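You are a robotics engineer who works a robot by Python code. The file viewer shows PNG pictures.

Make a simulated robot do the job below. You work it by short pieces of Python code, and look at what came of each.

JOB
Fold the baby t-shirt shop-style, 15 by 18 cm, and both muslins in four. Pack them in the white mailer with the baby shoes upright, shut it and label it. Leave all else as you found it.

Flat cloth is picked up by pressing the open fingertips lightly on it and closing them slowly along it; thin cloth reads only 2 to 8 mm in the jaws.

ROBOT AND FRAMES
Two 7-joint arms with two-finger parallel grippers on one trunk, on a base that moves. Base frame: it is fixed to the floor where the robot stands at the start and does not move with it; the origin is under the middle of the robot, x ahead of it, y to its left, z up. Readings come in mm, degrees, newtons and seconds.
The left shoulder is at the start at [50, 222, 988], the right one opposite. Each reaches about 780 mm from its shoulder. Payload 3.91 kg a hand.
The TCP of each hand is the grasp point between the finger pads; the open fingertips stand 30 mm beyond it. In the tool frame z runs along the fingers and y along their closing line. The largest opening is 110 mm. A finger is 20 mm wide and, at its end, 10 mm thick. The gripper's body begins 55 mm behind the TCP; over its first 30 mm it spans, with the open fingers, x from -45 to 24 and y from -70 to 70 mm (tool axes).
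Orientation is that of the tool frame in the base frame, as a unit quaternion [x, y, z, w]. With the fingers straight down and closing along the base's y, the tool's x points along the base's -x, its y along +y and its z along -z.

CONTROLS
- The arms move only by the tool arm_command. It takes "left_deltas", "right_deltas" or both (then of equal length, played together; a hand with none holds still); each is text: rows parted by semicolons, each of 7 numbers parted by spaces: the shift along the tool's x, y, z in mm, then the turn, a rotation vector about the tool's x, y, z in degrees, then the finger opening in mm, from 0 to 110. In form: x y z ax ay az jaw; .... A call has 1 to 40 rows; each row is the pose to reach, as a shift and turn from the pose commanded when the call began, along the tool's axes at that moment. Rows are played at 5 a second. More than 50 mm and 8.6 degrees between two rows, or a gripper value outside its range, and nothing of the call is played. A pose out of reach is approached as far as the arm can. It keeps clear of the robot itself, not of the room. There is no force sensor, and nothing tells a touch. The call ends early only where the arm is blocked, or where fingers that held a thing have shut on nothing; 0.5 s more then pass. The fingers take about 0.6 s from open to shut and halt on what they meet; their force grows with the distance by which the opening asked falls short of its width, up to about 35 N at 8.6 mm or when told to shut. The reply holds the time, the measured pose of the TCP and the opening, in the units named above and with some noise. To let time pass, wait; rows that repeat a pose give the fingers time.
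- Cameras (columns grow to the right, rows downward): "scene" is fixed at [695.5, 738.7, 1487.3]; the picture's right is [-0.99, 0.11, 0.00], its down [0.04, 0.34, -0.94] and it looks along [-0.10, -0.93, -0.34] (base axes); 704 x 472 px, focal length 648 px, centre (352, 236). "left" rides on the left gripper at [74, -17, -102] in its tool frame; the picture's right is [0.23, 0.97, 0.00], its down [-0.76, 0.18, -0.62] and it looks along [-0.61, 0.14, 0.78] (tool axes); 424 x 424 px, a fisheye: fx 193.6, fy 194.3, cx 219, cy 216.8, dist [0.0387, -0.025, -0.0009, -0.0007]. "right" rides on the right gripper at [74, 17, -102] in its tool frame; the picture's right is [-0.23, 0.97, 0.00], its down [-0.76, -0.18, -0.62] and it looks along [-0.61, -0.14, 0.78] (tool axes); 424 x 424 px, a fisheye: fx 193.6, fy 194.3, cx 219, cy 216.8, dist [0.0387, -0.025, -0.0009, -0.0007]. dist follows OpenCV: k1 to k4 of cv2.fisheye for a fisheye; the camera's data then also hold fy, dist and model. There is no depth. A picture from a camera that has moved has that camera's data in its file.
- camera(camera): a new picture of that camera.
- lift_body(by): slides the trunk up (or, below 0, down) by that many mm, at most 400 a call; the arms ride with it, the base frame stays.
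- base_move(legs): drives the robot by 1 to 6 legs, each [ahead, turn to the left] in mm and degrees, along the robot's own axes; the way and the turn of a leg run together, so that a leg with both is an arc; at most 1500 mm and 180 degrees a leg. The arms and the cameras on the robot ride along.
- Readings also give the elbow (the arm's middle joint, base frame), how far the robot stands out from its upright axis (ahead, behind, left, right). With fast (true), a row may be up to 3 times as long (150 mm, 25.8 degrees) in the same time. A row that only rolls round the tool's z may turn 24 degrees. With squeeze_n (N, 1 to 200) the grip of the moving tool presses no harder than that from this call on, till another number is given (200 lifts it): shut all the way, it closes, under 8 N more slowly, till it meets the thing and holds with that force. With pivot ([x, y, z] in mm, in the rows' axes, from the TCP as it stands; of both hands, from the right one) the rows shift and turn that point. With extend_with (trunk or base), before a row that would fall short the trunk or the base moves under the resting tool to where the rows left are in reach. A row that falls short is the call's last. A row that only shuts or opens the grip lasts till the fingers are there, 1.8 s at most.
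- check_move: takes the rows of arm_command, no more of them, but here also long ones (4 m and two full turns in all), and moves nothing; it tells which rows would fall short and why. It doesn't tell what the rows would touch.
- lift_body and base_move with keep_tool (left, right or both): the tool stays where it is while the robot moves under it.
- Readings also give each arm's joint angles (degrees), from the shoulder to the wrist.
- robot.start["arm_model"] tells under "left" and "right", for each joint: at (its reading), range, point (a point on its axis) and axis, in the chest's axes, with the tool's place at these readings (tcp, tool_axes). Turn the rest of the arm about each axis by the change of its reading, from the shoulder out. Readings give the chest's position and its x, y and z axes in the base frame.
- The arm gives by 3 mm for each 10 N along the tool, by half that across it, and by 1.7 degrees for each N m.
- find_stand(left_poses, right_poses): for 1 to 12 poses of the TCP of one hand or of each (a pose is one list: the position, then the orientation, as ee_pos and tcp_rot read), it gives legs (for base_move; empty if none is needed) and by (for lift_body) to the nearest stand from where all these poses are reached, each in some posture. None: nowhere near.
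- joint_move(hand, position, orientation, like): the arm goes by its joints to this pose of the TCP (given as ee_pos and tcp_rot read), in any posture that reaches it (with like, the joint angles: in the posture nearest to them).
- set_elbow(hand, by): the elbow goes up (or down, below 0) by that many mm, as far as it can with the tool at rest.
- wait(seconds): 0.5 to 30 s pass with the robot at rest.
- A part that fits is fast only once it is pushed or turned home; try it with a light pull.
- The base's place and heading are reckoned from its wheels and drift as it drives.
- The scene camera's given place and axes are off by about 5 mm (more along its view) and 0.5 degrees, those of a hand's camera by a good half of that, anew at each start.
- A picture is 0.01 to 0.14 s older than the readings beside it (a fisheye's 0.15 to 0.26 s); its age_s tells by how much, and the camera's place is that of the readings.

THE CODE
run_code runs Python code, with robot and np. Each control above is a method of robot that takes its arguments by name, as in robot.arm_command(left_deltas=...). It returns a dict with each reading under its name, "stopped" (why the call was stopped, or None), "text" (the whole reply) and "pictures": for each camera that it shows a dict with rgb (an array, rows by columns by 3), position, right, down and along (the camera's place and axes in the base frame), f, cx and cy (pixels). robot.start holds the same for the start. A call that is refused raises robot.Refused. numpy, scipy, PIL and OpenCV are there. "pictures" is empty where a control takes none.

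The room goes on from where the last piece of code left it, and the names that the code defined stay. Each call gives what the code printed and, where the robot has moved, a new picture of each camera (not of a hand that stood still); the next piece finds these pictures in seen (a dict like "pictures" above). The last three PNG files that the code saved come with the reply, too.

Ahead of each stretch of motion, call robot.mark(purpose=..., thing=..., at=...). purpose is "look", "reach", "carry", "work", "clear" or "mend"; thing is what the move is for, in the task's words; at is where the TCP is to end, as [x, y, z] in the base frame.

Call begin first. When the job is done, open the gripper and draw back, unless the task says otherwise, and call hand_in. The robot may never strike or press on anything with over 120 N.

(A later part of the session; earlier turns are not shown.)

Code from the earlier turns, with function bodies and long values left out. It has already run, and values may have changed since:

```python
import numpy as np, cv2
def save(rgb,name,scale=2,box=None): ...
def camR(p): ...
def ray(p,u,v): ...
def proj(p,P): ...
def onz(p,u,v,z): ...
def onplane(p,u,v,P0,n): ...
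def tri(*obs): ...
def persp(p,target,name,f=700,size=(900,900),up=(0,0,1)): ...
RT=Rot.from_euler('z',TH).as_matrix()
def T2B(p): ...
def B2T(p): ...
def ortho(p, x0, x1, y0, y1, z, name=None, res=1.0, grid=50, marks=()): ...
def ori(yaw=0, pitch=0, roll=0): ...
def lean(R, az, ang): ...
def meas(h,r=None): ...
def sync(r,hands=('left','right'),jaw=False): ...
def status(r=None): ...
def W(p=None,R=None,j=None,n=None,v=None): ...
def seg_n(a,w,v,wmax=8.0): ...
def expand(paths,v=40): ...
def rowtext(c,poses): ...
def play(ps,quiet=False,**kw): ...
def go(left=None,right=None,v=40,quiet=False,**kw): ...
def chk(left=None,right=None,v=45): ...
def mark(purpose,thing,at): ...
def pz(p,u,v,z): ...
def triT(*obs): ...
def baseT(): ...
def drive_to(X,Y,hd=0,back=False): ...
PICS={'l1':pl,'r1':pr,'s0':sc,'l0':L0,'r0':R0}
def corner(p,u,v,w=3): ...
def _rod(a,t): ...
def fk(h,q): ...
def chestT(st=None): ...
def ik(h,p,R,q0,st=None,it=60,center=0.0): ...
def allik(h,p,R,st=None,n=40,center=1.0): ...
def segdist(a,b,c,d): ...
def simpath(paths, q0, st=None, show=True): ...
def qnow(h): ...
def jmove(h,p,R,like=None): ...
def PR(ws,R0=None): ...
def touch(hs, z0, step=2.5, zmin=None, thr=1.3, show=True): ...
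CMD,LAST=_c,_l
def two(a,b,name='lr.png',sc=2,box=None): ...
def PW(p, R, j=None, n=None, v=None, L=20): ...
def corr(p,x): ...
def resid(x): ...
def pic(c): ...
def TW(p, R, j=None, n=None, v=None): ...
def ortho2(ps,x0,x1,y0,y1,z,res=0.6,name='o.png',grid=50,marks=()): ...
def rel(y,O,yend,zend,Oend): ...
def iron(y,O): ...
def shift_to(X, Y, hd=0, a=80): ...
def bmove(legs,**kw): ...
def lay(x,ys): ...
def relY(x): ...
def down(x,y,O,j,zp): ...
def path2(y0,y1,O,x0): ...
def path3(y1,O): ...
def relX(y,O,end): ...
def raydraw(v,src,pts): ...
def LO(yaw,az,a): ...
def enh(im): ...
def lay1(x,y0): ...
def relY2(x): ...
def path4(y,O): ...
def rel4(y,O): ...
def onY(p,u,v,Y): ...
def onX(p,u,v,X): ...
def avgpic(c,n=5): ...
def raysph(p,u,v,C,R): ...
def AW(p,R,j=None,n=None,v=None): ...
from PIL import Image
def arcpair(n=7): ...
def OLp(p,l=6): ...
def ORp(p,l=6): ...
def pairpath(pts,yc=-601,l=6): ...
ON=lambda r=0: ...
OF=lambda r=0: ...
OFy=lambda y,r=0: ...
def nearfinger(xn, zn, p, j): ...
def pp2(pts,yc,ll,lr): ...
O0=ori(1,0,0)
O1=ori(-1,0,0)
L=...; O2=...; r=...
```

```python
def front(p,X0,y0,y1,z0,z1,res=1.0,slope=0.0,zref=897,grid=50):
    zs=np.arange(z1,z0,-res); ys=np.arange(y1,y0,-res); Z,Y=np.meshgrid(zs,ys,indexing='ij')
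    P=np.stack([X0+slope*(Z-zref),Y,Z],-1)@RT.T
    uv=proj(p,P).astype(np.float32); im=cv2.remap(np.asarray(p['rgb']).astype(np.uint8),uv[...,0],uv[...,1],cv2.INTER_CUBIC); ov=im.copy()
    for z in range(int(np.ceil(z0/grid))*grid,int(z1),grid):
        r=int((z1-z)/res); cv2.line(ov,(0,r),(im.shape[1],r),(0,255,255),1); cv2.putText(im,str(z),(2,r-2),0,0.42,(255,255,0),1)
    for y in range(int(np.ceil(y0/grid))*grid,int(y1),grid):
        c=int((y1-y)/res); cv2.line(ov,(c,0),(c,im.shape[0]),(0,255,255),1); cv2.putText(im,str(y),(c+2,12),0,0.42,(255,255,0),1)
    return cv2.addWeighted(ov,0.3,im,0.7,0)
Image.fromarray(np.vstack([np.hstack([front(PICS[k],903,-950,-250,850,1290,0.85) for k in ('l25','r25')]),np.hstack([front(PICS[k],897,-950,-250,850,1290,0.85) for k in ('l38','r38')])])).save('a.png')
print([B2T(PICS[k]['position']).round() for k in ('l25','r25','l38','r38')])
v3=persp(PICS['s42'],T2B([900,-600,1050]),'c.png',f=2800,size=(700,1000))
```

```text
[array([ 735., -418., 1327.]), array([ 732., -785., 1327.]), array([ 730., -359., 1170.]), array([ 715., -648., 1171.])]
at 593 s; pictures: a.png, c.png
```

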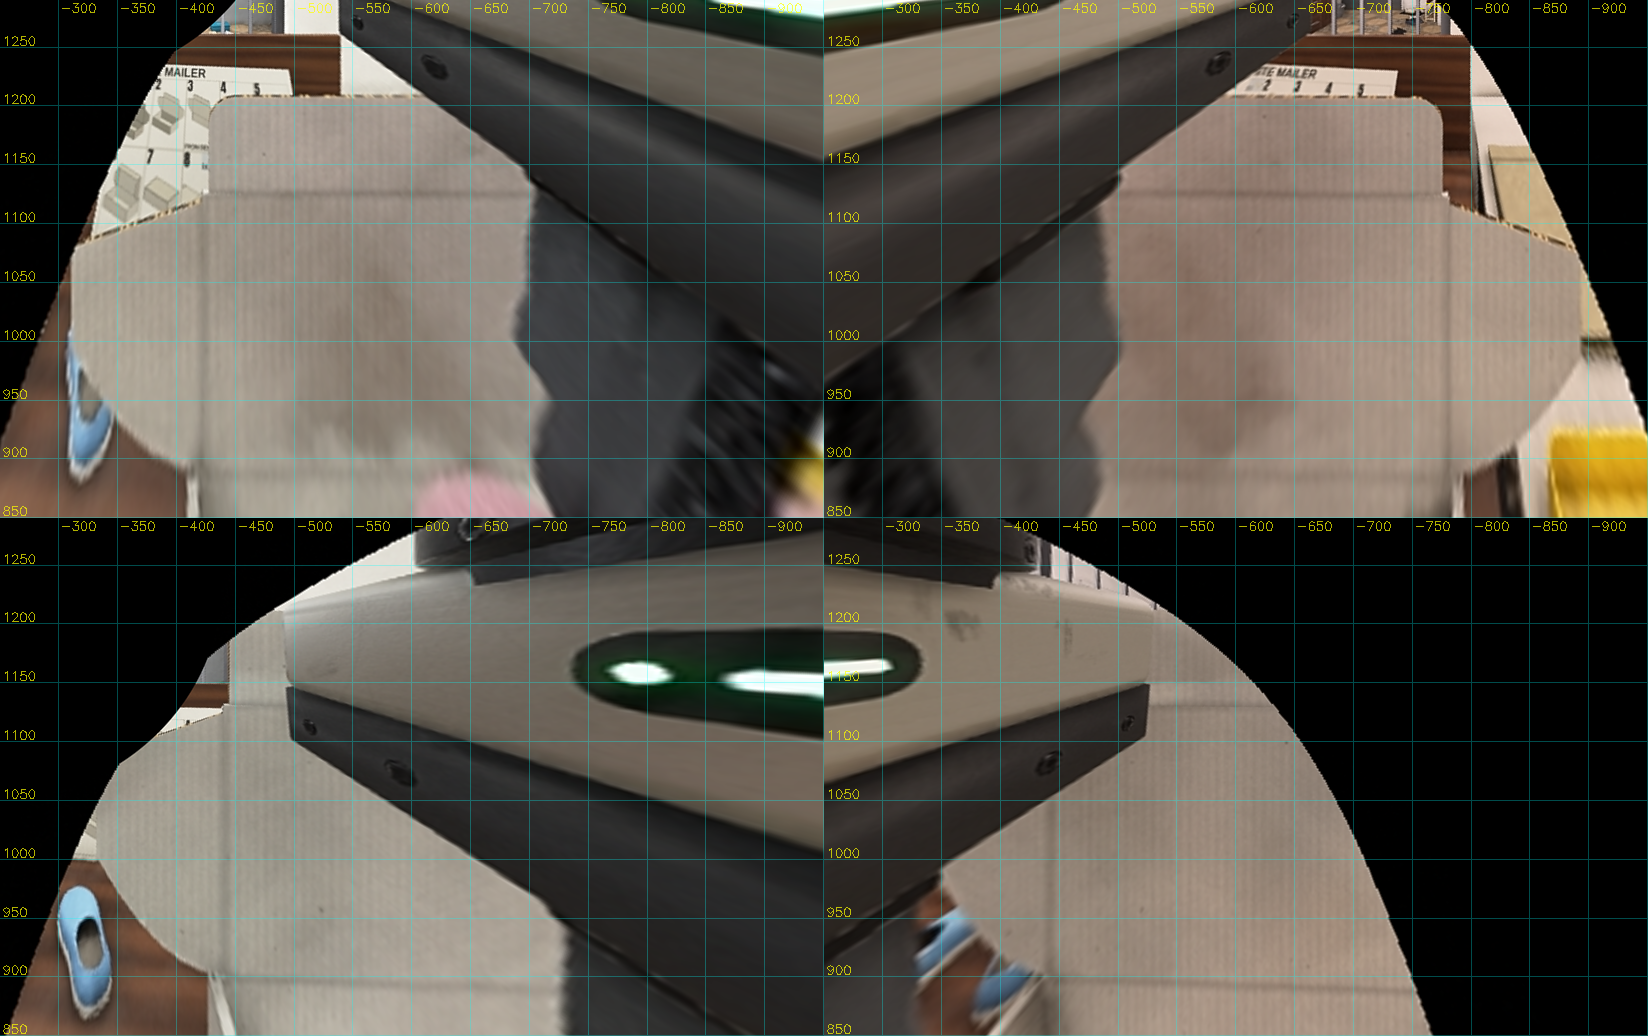

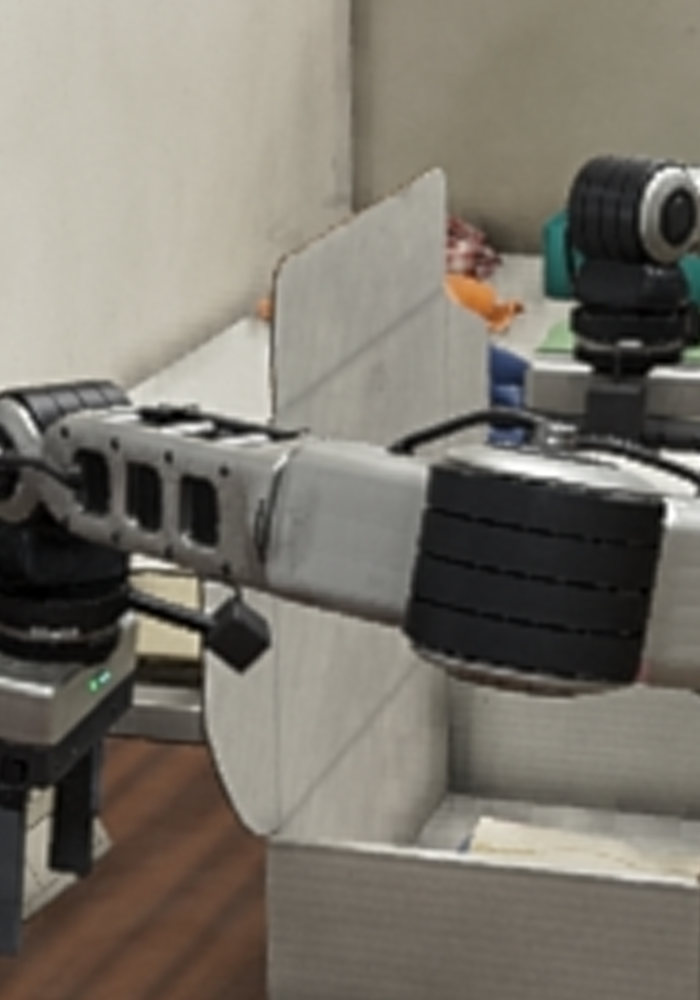

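```python
mark('reach','baby shoe',[973,-306,840])
L=[TW([770,-340,185],ori(-60,0,0),66),TW([900,-215,170],ori(-125,0,0),66),TW([975,-275,130],O2,66),TW([974,-304,85],O2,66,v=25)]
r=chk(L,None)
if 'every row' in r['text']:
    go(L,None,v=45)
    pl=avgpic('left',3); PICS['l43']=pl
    a=ortho(pl,890,1110,-400,-200,786,'/tmp/_a.bmp',res=0.35,grid=20); b=ortho(pl,890,1110,-400,-200,828,'/tmp/_a.bmp',res=0.35,grid=20)
    Image.fromarray(np.hstack([a,b])).save('a.png')
```

```text
check(24 rows): every row is in reach
left T [ 974.7 -304.4  897.1] err [ 0.7 -0.4  0.1] rot err 0.4 jaw 64.2 q [92.1, 22.4, -99.3, 57.7, 95.9, -83.9, -120.1] elb [ 733. -149. 1116.]
right T [ 745.  -661.4 1013.1] err [ 0.  -0.3  1.2] rot err 0.2 jaw 90.4 q [106.2, 55.9, -89.4, 119.9, 106.9, -94.0, -26.7] elb [ 599. -920. 1160.]
t 598.3 base [ 391.1 -454.8] hd -2.1 chest z 1108.2 stopped None
at 598 s; pictures: scene, left, a.png
```

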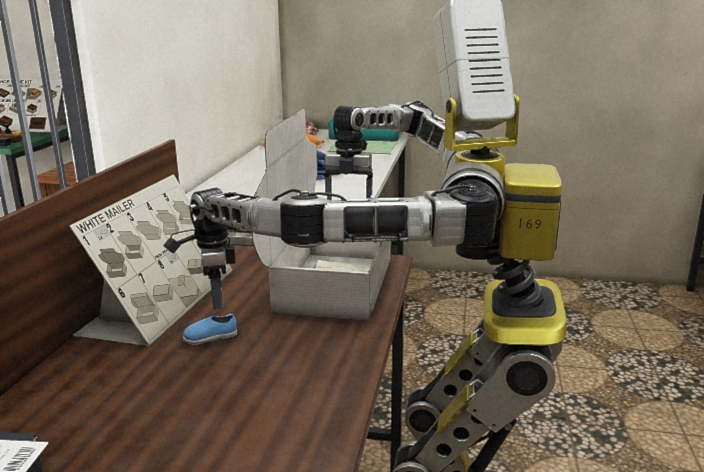

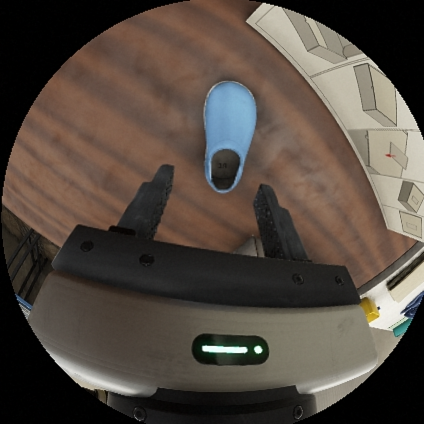

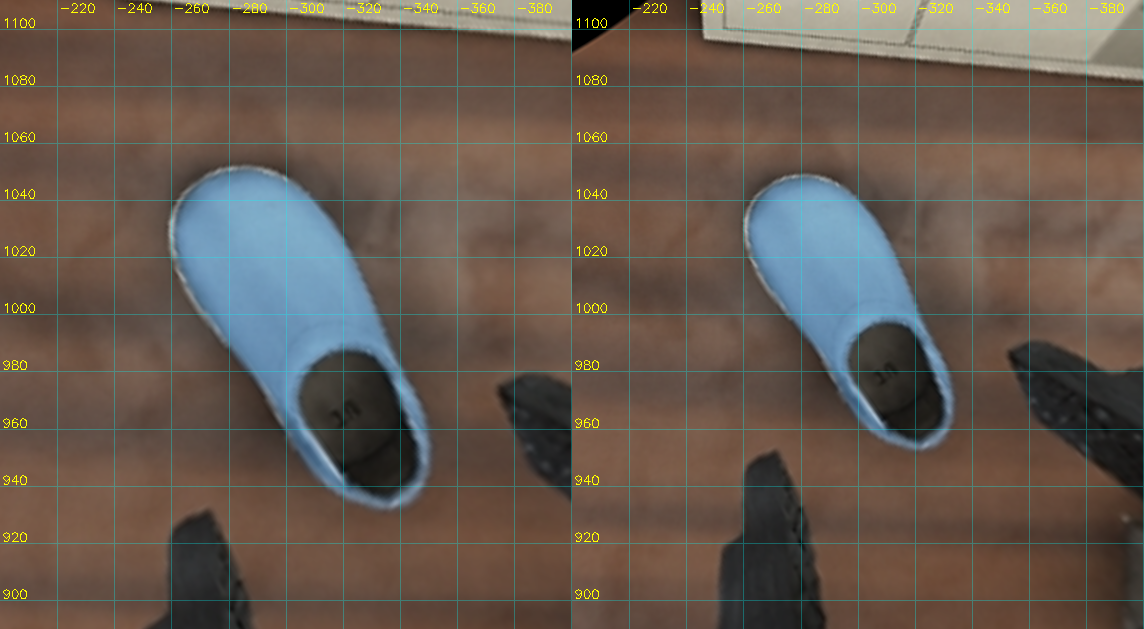

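```python
O2=ori(-155,0,0); O3=ori(-181,0,0)
L=[TW([976,-311,62],O2,66,n=1),TW([976,-311,28],O2,v=18),W(j=0,n=3),W(n=1),TW([976,-308,55],O2,v=14)]
r=chk(L,None)
if 'every row' in r['text']:
    go(L,None,squeeze_n=12)
    pl=avgpic('left',2); ps=avgpic('scene',3)
    v3=persp(ps,T2B([990,-300,850]),'c.png',f=4500,size=(900,700))
    L=[TW([965,-225,150],O2),TW([800,-215,185],ori(-168,0,0)),TW([735,-380,195],O3)]
    R=[TW([690,-760,215],ORp(0,4),60),TW([620,-800,215],ORp(-5,4),60),TW([600,-810,215],ORp(-5,4),60)]
    r=chk(L,R)
```

```text
check(9 rows): every row is in reach
left T [ 975.9 -308.3  867.6] err [-0.1 -0.3  0.6] rot err 0.4 jaw 38.6 q [89.1, 20.9, -100.2, 55.5, 95.1, -81.0, -118.8] elb [ 735. -157. 1102.]
right T [ 745.  -661.2 1013.1] err [-0.  -0.2  1.2] rot err 0.2 jaw 90.4 q [106.0, 56.0, -89.5, 120.0, 106.7, -93.8, -26.7] elb [ 599. -920. 1161.]
t 602.4 base [ 391.1 -454.8] hd -2.1 chest z 1110.0 stopped None
check(11 rows): every row is in reach
at 602 s; pictures: scene, left, c.png
```

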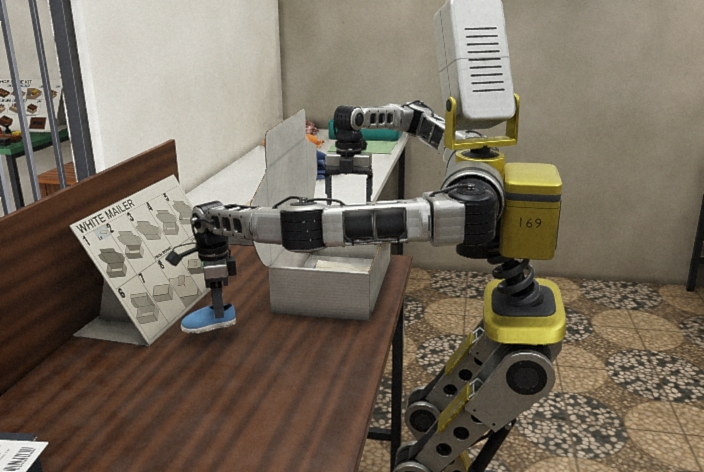

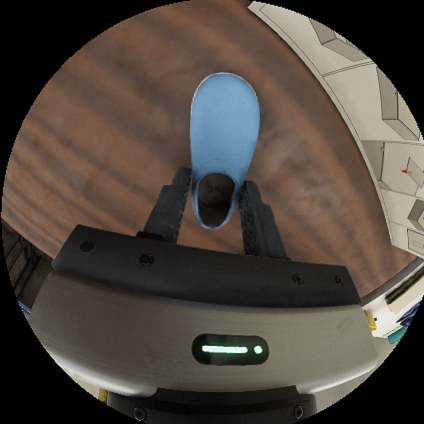

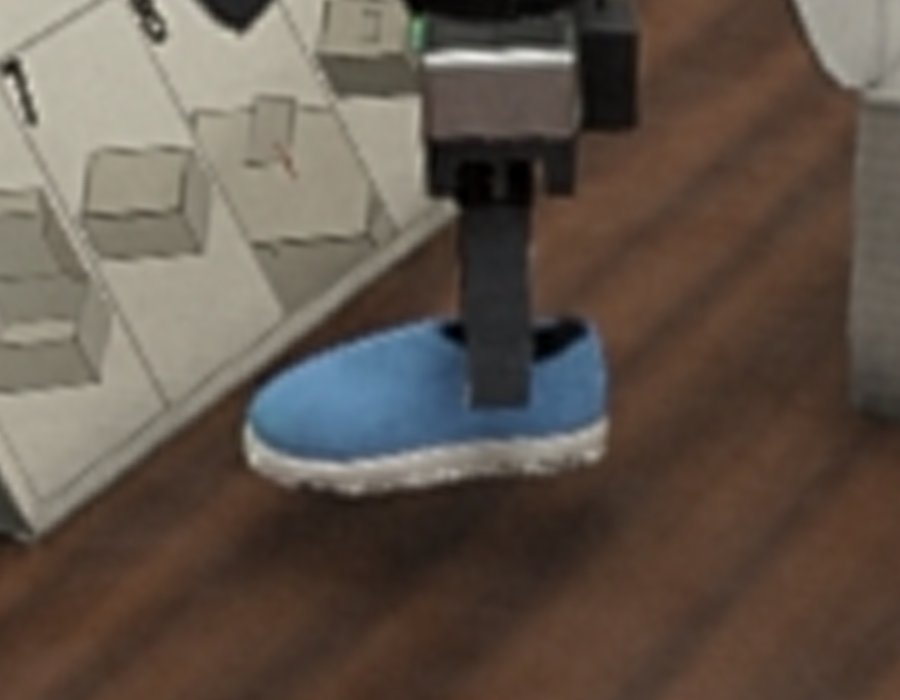

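```python
p=PICS['r41']; print(B2T(p['position']))
a=ortho(PICS['r38'],300,800,-950,-350,100,'/tmp/_a.bmp',res=1,grid=50); b=ortho(PICS['r36'],300,800,-950,-350,100,'/tmp/_a.bmp',res=1,grid=50); c=ortho(PICS['r25'],300,800,-950,-350,100,'/tmp/_a.bmp',res=1,grid=50)
Image.fromarray(np.hstack([a,b,c])).save('a.png')
print(LAST['r']['stands out'])
```

```text
[ 728.8 -741.8 1110.4]
[660.0, 290.0, 380.0, 520.0]
at 602 s; pictures: a.png
```

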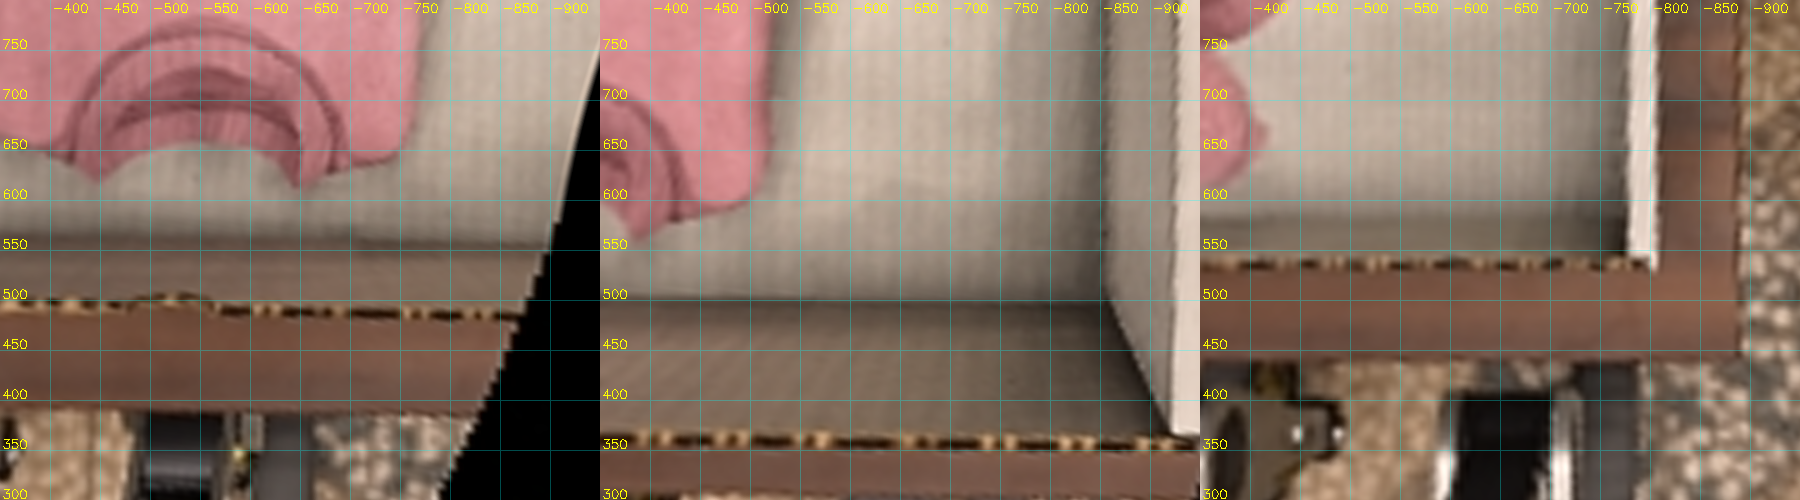

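```python
L=[TW([965,-225,150],O2),TW([800,-215,185],ori(-168,0,0)),TW([745,-400,195],O3)]
R=[TW([745,-700,215],ORp(0,4),60),TW([745,-740,235],ORp(0,2),60),TW([745,-770,255],ORp(4,0),60)]
r=chk(L,R)
if 'every row' in r['text']:
    mark('carry','baby shoe',[745,-748,845])
    go(L,R,v=42)
    legs=shift_to(340,-620,0,120); print(legs)
    r=bmove(legs)
    pl=avgpic('left',3); pr=avgpic('right',3); PICS['l44']=pl;PICS['r44']=pr
    ortho2([pl,pr],620,960,-860,-400,897,res=0.6,grid=20)
```

```text
check(12 rows): every row is in reach
left T [ 744.7 -400.6 1007.3] err [-0.3 -0.6  0.3] rot err 0.4 jaw 38.6 q [109.1, 29.2, -93.0, 113.9, 107.8, -89.4, -94.8] elb [ 706. -115. 1196.]
right T [ 742.  -770.2 1067.5] err [-0.9 -0.2  0.6] rot err 0.1 jaw 60.5 q [111.6, 70.1, -84.5, 115.8, 105.6, -106.9, -43.8] elb [ 532. -955. 1154.]
t 605.7 base [ 391.  -454.8] hd -2.1 chest z 1108.2 stopped None
[[-120, -105.25630909797147], [174.78567503737327, 0], [120, 107.35630909797148]]
left T [ 693.8 -556.9 1007.1] err [0. 0. 0.] rot err 0.0 jaw 38.6 q [109.0, 29.3, -92.9, 113.9, 107.7, -89.4, -94.9] elb [ 647. -272. 1195.]
right T [ 702.4 -926.7 1067.6] err [0. 0. 0.] rot err 0.0 jaw 60.5 q [111.4, 70.0, -84.3, 115.7, 105.5, -106.9, -43.7] elb [  498. -1118.  1154.]
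t 616.4 base [ 340.4 -619.3] hd -0.4 chest z 1108.2 stopped None
at 616 s; pictures: scene, right, left, o.png
```

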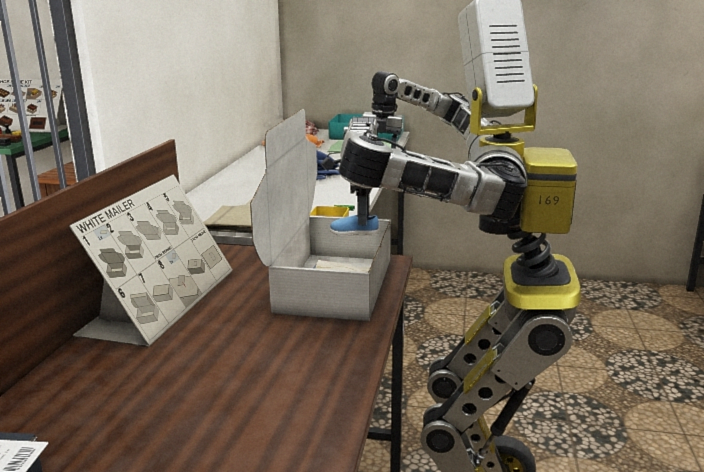

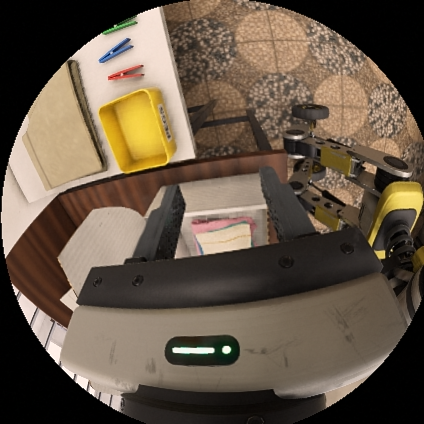

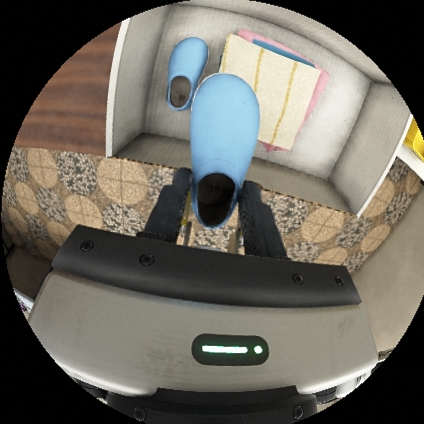

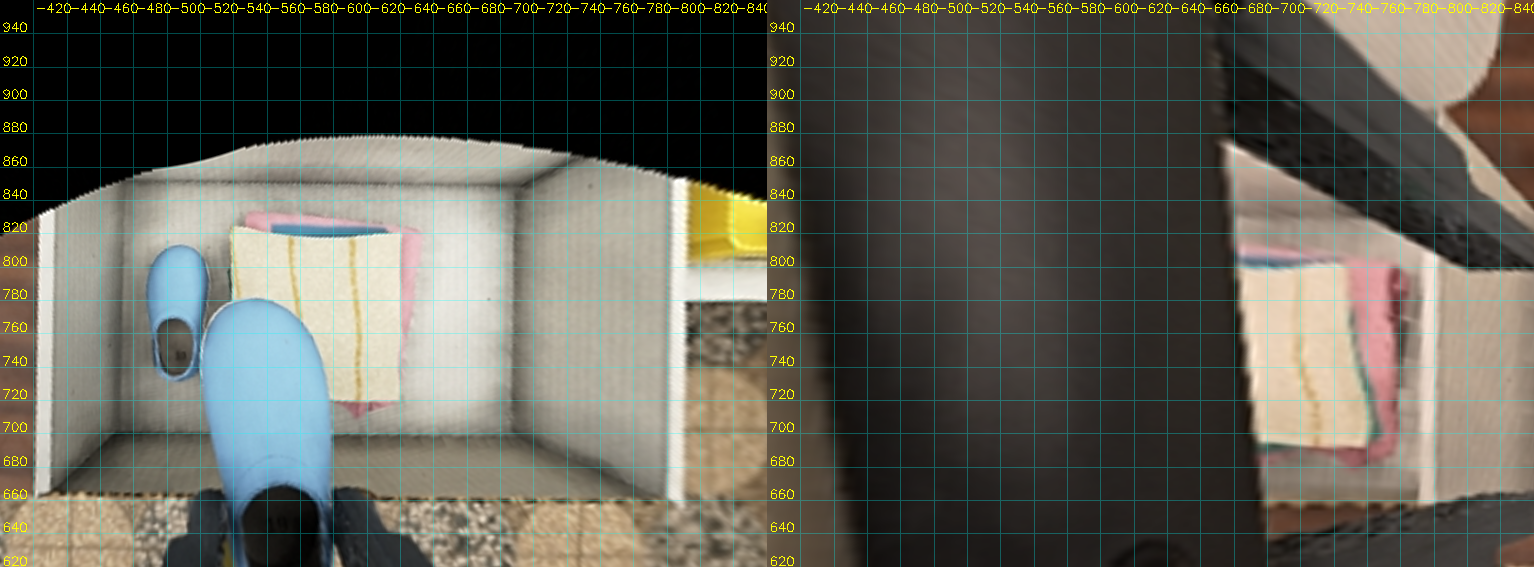

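```python
import inspect
status()
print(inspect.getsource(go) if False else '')
ps=pic('scene'); pl=pic('left'); pr=pic('right')
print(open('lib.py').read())
```

```text
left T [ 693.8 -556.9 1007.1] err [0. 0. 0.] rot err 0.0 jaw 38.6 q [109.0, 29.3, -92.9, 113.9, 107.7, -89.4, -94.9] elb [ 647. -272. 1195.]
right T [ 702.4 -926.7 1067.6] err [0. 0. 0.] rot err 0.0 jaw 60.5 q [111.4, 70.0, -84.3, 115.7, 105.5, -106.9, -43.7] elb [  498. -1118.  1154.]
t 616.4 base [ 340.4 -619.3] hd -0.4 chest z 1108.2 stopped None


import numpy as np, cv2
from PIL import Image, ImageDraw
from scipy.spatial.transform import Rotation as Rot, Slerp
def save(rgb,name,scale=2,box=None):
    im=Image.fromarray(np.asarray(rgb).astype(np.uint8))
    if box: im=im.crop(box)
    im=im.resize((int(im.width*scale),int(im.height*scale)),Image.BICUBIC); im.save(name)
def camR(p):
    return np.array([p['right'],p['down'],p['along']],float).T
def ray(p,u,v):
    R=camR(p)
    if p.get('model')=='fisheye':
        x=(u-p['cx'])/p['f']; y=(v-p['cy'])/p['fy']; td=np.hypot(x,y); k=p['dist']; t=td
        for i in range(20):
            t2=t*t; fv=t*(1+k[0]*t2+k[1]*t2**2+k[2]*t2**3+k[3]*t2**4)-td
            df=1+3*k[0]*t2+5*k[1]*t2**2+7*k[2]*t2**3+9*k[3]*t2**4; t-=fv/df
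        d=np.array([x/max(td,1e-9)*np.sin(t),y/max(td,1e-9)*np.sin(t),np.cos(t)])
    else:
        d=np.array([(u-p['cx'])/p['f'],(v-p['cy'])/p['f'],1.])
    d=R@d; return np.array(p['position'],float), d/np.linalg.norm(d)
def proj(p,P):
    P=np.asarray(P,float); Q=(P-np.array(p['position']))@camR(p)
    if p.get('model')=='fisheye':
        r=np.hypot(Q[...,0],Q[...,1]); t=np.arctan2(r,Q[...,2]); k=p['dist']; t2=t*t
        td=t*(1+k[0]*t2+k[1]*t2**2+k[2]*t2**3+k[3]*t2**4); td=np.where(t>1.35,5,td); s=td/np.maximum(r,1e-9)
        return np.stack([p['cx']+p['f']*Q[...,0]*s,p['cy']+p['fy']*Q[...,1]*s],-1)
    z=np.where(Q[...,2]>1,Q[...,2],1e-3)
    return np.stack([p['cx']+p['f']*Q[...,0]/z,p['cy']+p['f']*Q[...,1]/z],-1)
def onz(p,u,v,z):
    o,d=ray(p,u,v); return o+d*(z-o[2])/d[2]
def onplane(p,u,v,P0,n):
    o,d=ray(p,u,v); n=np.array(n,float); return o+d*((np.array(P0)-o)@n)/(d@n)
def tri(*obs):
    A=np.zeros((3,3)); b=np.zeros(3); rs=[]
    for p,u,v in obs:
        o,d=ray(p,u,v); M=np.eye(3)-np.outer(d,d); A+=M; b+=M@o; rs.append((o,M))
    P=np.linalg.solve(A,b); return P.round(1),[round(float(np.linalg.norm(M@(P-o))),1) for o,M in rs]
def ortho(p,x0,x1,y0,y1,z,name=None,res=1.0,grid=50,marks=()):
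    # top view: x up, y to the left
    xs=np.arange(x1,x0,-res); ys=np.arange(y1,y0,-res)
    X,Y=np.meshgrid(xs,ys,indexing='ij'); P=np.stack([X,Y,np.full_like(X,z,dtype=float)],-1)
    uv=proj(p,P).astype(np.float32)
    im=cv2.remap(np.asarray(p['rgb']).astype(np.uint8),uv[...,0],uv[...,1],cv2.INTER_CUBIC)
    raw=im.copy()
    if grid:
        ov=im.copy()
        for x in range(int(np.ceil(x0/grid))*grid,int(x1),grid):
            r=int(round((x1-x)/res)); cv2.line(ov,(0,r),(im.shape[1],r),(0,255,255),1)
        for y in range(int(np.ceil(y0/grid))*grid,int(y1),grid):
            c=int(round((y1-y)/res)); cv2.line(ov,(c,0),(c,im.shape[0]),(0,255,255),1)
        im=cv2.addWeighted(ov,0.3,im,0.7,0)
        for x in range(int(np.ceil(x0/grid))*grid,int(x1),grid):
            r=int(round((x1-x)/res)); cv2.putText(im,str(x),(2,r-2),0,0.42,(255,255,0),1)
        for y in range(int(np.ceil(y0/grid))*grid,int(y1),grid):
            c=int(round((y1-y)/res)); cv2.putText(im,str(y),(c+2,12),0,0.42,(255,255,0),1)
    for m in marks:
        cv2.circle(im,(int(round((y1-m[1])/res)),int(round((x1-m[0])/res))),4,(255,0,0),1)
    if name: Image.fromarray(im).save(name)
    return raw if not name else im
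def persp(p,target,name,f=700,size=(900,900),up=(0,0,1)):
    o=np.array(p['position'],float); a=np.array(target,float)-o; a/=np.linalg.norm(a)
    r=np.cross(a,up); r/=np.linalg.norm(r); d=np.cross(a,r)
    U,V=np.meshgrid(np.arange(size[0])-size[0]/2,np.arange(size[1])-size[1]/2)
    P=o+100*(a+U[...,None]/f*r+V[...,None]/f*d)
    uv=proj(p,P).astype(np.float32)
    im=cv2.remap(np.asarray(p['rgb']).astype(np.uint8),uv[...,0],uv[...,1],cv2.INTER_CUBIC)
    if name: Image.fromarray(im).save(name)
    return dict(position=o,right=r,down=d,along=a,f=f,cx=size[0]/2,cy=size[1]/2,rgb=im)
at 616 s; pictures: none, as the robot has not moved
```

```python
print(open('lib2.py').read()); print('#########'); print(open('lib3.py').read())
save(ps['rgb'],'s.png',2); save(pl['rgb'],'l.png',2); save(pr['rgb'],'r.png',2)
```

```text
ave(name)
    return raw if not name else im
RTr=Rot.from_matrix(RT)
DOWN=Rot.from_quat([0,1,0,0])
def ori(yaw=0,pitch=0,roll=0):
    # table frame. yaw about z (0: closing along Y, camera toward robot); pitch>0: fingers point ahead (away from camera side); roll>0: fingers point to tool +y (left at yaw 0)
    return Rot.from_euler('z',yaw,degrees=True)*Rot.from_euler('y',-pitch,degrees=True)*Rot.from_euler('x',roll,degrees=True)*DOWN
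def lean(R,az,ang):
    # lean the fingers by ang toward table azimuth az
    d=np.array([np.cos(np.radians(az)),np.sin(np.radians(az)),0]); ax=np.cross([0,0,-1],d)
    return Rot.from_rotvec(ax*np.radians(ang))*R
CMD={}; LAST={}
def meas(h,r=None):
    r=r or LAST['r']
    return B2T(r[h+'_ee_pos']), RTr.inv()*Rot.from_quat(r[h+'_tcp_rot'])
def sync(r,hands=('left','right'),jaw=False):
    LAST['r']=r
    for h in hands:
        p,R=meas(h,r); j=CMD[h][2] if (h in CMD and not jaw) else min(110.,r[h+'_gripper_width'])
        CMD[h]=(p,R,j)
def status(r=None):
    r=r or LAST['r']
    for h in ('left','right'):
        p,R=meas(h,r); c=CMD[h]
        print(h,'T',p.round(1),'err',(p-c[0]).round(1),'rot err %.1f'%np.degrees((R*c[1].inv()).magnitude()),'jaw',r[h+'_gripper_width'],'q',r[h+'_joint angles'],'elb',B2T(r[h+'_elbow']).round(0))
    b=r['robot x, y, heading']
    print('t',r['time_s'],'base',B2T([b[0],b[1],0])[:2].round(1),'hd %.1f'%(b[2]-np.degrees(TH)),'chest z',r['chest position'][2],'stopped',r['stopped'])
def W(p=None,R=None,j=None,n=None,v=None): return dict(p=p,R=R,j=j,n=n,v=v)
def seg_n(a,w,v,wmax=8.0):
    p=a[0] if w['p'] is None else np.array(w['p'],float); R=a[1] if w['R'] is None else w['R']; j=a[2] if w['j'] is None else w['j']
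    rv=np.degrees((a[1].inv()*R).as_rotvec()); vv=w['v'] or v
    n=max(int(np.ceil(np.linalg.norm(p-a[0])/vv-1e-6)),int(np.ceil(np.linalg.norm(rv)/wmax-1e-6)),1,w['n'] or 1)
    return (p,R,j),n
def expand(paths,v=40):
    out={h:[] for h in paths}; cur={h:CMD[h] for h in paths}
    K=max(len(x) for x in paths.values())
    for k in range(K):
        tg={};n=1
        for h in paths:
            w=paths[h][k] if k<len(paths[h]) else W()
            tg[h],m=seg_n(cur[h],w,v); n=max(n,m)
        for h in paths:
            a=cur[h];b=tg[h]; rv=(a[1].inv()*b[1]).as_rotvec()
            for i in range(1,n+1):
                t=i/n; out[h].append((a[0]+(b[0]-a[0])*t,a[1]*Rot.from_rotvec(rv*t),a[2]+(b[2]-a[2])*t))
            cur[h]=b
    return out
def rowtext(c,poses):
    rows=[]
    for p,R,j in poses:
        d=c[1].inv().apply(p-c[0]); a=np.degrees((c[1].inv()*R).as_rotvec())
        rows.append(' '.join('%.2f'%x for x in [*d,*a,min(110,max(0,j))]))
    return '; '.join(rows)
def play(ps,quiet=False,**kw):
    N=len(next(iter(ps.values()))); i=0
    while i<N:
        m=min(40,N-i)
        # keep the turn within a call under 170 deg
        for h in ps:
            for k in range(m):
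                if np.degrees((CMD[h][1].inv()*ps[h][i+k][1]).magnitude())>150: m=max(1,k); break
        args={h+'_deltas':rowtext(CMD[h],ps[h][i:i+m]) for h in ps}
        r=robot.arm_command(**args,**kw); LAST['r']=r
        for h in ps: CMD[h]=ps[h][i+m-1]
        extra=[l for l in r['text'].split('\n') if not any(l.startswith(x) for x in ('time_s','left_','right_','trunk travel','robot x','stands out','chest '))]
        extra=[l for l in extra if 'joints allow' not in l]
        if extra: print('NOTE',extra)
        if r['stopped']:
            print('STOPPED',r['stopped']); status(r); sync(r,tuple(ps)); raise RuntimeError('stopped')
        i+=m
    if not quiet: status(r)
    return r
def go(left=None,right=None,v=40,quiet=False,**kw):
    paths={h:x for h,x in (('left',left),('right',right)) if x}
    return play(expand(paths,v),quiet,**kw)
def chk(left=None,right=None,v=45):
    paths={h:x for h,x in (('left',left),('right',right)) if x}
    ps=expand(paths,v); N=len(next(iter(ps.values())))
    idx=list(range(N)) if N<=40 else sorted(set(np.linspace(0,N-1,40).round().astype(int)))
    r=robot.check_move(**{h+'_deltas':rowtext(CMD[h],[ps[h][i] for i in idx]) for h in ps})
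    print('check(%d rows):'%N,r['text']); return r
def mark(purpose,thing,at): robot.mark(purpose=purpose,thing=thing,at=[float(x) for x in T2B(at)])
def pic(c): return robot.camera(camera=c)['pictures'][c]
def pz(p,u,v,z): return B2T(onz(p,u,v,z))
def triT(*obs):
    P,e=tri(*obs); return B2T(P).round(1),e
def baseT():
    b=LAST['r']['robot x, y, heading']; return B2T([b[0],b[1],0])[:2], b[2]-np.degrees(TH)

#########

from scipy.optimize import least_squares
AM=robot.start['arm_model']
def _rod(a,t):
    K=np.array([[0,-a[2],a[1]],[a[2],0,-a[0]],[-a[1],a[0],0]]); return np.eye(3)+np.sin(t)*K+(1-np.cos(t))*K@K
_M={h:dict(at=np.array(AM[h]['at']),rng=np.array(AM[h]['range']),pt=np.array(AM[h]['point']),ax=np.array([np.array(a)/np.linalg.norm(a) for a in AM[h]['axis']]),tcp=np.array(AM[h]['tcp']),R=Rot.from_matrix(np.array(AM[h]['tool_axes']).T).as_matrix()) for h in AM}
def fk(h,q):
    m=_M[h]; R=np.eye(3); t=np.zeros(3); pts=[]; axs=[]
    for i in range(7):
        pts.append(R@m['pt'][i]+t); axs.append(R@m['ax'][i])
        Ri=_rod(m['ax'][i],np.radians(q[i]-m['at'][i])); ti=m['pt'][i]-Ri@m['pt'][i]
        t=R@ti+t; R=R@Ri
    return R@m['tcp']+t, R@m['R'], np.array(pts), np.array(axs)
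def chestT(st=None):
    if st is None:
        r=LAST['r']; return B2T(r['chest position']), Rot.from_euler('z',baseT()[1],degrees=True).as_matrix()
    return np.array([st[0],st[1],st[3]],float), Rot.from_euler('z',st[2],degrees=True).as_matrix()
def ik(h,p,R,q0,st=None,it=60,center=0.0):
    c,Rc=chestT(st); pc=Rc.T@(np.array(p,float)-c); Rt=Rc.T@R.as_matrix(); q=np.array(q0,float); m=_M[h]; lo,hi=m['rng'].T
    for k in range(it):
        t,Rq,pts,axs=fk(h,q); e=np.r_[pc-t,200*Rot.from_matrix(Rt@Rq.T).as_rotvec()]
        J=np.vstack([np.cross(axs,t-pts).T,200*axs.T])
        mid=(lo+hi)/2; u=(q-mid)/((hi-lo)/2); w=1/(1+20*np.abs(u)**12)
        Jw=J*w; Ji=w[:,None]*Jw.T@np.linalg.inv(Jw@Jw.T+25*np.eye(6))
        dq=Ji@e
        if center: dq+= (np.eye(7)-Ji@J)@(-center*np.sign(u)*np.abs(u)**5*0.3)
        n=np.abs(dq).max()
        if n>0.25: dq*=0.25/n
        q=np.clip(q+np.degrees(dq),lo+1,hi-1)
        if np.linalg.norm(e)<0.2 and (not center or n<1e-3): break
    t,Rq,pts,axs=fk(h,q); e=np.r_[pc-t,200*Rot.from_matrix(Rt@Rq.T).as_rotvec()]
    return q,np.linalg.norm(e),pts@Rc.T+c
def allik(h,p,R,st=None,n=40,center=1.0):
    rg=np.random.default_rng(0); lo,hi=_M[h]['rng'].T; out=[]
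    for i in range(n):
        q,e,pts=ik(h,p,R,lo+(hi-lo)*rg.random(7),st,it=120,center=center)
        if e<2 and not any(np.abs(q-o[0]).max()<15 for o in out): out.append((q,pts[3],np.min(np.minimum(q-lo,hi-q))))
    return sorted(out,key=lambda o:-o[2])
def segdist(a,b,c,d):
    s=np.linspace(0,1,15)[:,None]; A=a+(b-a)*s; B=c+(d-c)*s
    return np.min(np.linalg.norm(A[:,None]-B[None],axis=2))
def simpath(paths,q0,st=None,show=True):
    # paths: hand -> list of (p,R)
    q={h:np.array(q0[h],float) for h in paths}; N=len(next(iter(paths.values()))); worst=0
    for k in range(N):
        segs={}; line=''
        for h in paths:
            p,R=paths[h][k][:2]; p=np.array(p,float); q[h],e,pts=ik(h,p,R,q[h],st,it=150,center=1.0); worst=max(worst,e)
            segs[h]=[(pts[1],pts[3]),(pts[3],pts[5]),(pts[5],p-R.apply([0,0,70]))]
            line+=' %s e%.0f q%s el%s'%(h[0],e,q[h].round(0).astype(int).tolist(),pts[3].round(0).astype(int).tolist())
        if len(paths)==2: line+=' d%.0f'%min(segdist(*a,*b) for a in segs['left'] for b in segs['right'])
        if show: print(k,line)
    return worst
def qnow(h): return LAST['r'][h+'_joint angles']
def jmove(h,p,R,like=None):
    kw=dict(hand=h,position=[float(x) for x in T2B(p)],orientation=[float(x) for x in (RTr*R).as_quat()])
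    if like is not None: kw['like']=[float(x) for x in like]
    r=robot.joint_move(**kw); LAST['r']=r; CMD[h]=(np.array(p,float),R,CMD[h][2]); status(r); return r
at 616 s; pictures: s.png, l.png, r.png
```

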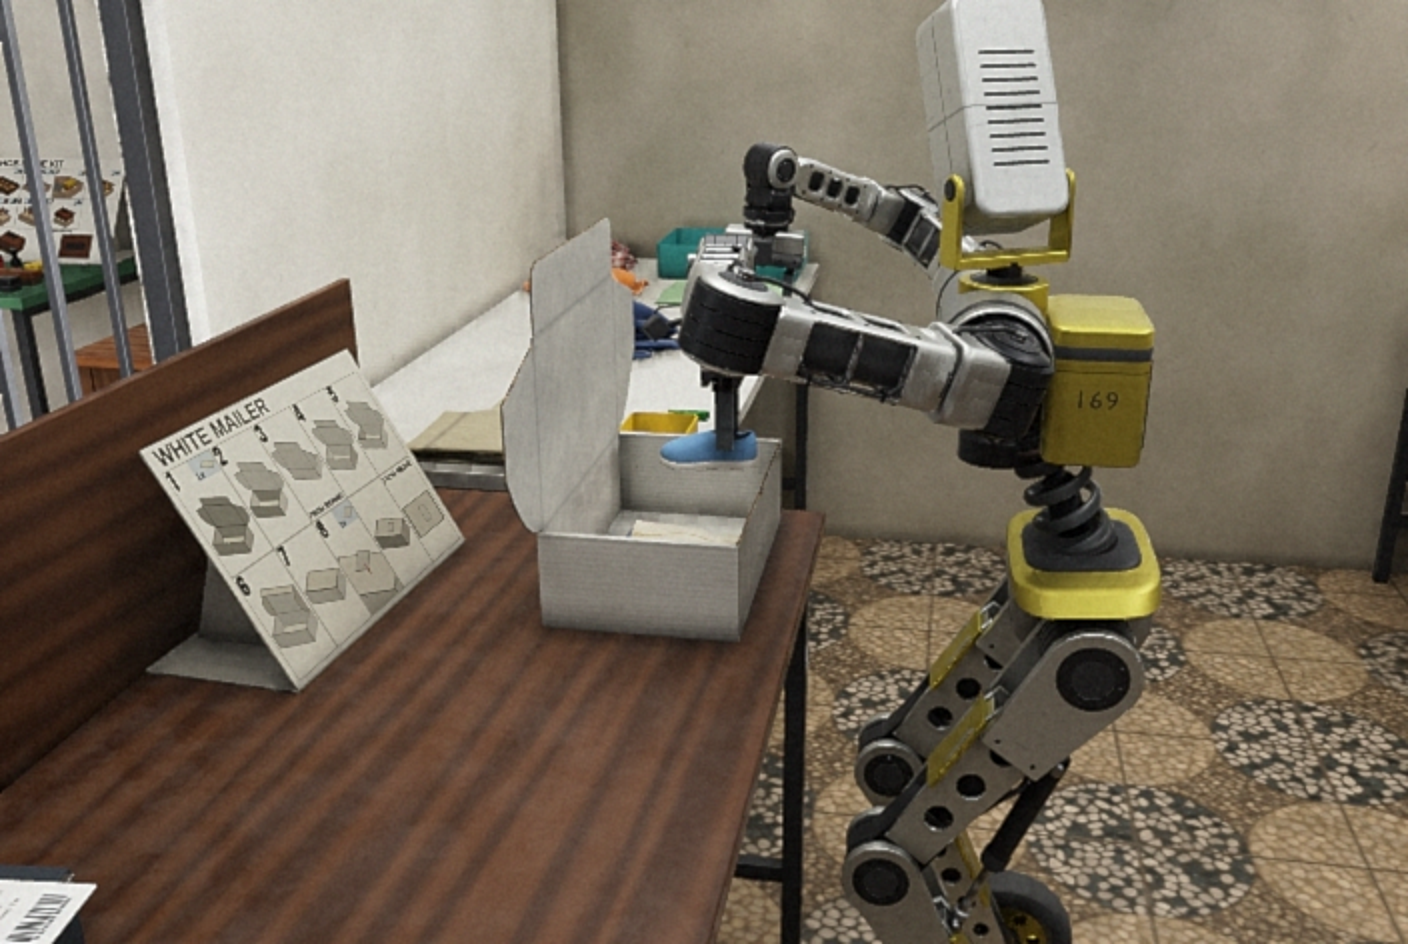

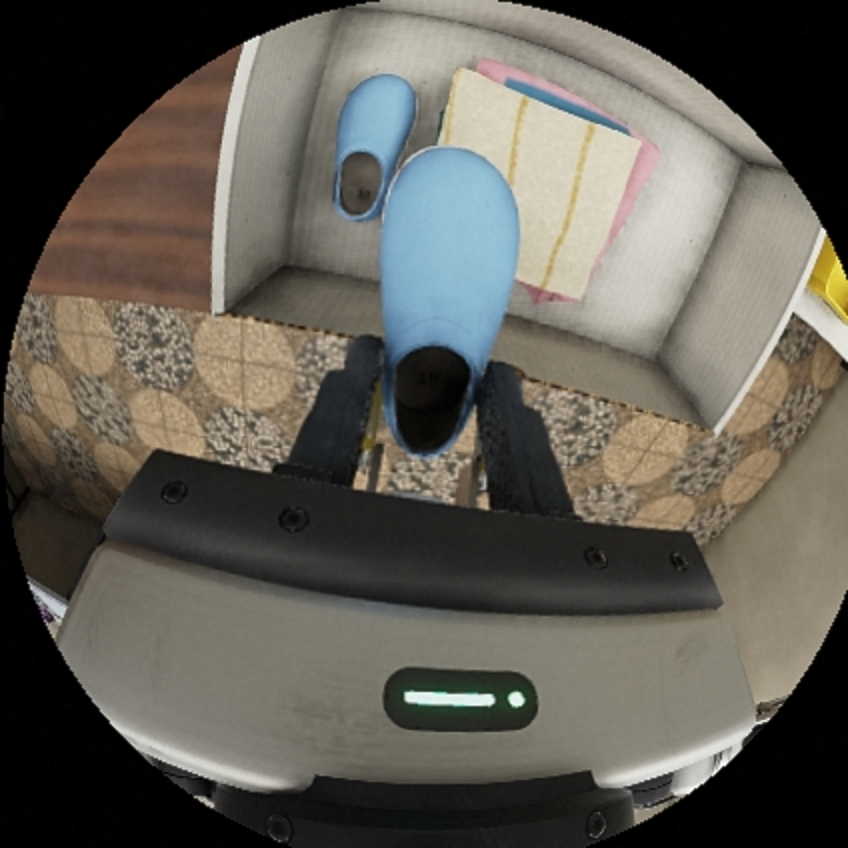

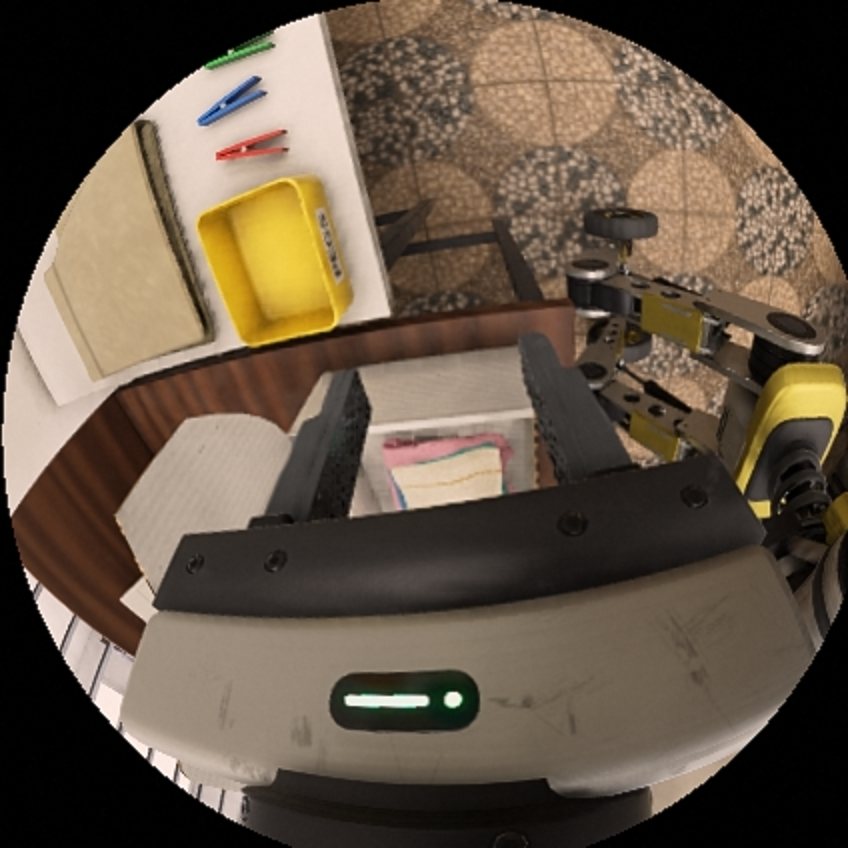

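```python
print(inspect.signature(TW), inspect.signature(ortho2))
ortho2([pl],620,920,-840,-400,785,0.5,'o.png',50)
ortho2([pl],620,920,-840,-400,897,0.5,'o2.png',50)
Lp=[TW([735,-725,175],O3),TW([745,-744,150],O3)]
Lp2=[TW([745,-744,60],O3),TW([745,-744,33.5],O3,v=10)]
r=chk(Lp+Lp2)
ps_=expand({'left':Lp+Lp2},40)
simpath({'left':ps_['left'],'right':[CMD['right']]*len(ps_['left'])},{'left':qnow('left'),'right':qnow('right')})
```

```text
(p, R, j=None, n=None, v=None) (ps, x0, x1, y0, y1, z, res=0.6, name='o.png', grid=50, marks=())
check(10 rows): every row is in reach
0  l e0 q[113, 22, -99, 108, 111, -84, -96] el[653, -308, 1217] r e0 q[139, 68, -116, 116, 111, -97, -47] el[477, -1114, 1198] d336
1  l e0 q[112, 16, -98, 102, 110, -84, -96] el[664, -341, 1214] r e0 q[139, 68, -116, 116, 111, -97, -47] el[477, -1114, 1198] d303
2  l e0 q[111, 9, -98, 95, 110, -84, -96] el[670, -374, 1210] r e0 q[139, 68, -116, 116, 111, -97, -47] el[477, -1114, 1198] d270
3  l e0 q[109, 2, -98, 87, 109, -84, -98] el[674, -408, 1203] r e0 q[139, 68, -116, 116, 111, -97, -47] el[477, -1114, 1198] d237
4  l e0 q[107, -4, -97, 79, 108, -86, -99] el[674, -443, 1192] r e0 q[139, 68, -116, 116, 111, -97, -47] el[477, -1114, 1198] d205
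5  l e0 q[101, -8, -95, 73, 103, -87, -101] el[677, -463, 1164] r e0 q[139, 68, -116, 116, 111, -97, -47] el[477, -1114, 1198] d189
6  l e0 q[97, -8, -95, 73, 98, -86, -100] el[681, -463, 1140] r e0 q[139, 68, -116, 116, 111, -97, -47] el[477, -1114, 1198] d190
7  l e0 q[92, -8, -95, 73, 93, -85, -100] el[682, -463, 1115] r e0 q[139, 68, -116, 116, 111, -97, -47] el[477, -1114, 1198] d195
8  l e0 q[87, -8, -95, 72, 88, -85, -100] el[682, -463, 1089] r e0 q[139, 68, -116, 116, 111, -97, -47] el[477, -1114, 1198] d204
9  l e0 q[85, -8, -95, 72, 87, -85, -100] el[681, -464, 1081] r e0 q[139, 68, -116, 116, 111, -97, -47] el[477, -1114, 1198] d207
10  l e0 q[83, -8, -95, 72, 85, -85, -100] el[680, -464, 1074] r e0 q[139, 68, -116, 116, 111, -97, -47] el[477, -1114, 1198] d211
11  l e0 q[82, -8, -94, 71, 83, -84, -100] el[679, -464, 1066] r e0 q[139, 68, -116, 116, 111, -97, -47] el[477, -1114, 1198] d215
at 616 s; pictures: scene, o.png, o2.png
```

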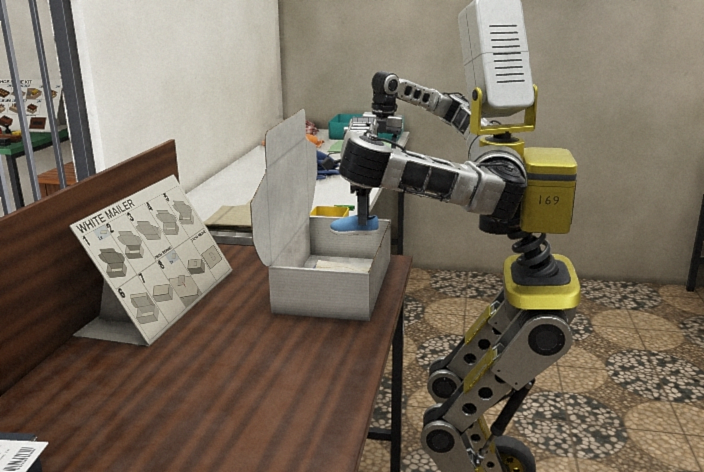

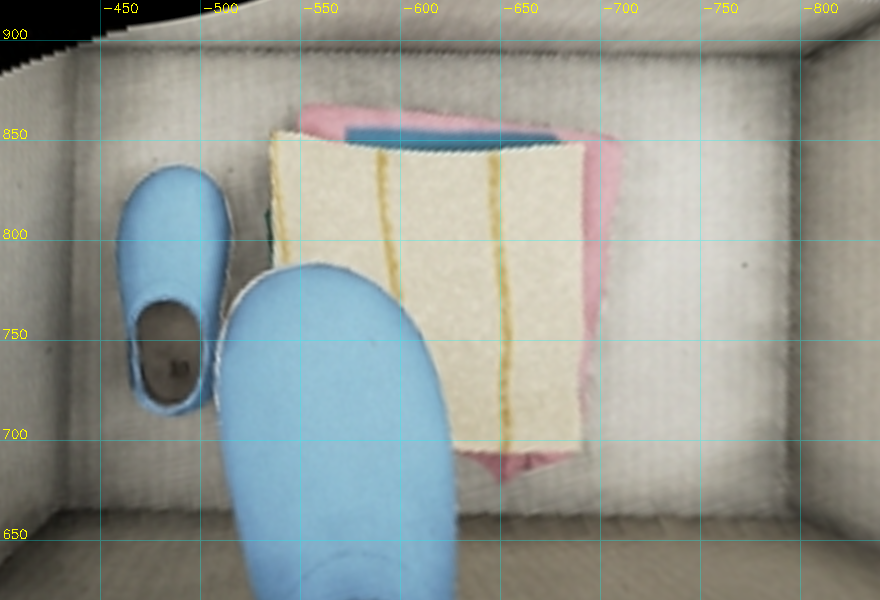

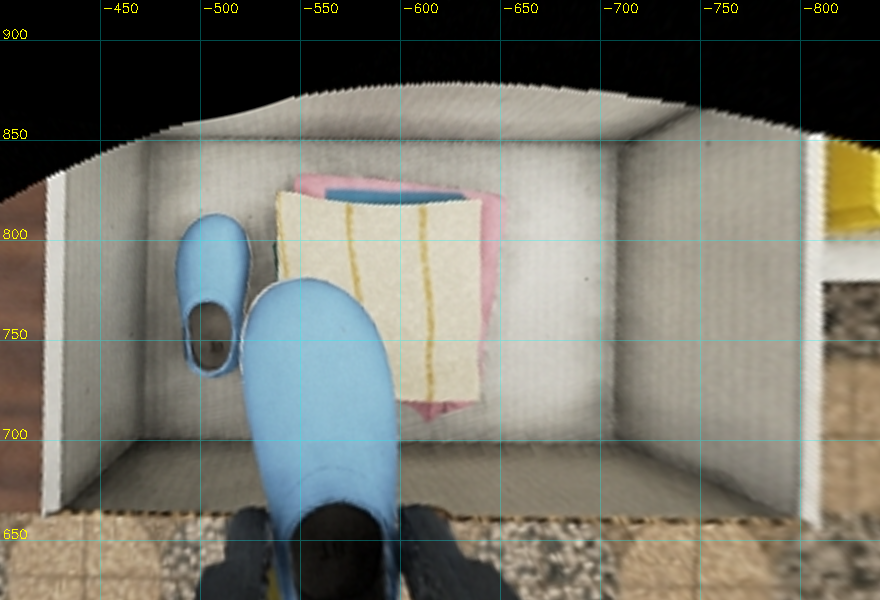

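```python
mark('carry','baby shoe',[745,-742,782+63.5])
go([TW([735,-722,175],O3),TW([745,-742,145],O3),TW([745,-742,58],O3),TW([745,-742,34.5],O3,v=12)])
pl=pic('left'); save(pl['rgb'],'l.png',2)
```

```text
left T [ 744.4 -742.4  846.9] err [-0.6 -0.4  0.4] rot err 0.2 jaw 38.6 q [91.0, -9.6, -105.6, 71.9, 95.9, -75.2, -99.9] elb [ 681. -470. 1108.]
right T [ 702.3 -926.6 1068. ] err [-0.1  0.1  0.4] rot err 0.0 jaw 60.5 q [111.5, 70.0, -84.2, 115.6, 105.5, -106.9, -43.7] elb [  498. -1118.  1154.]
t 619.0 base [ 340.4 -619.3] hd -0.3 chest z 1108.1 stopped None
at 619 s; pictures: scene, left, l.png
```

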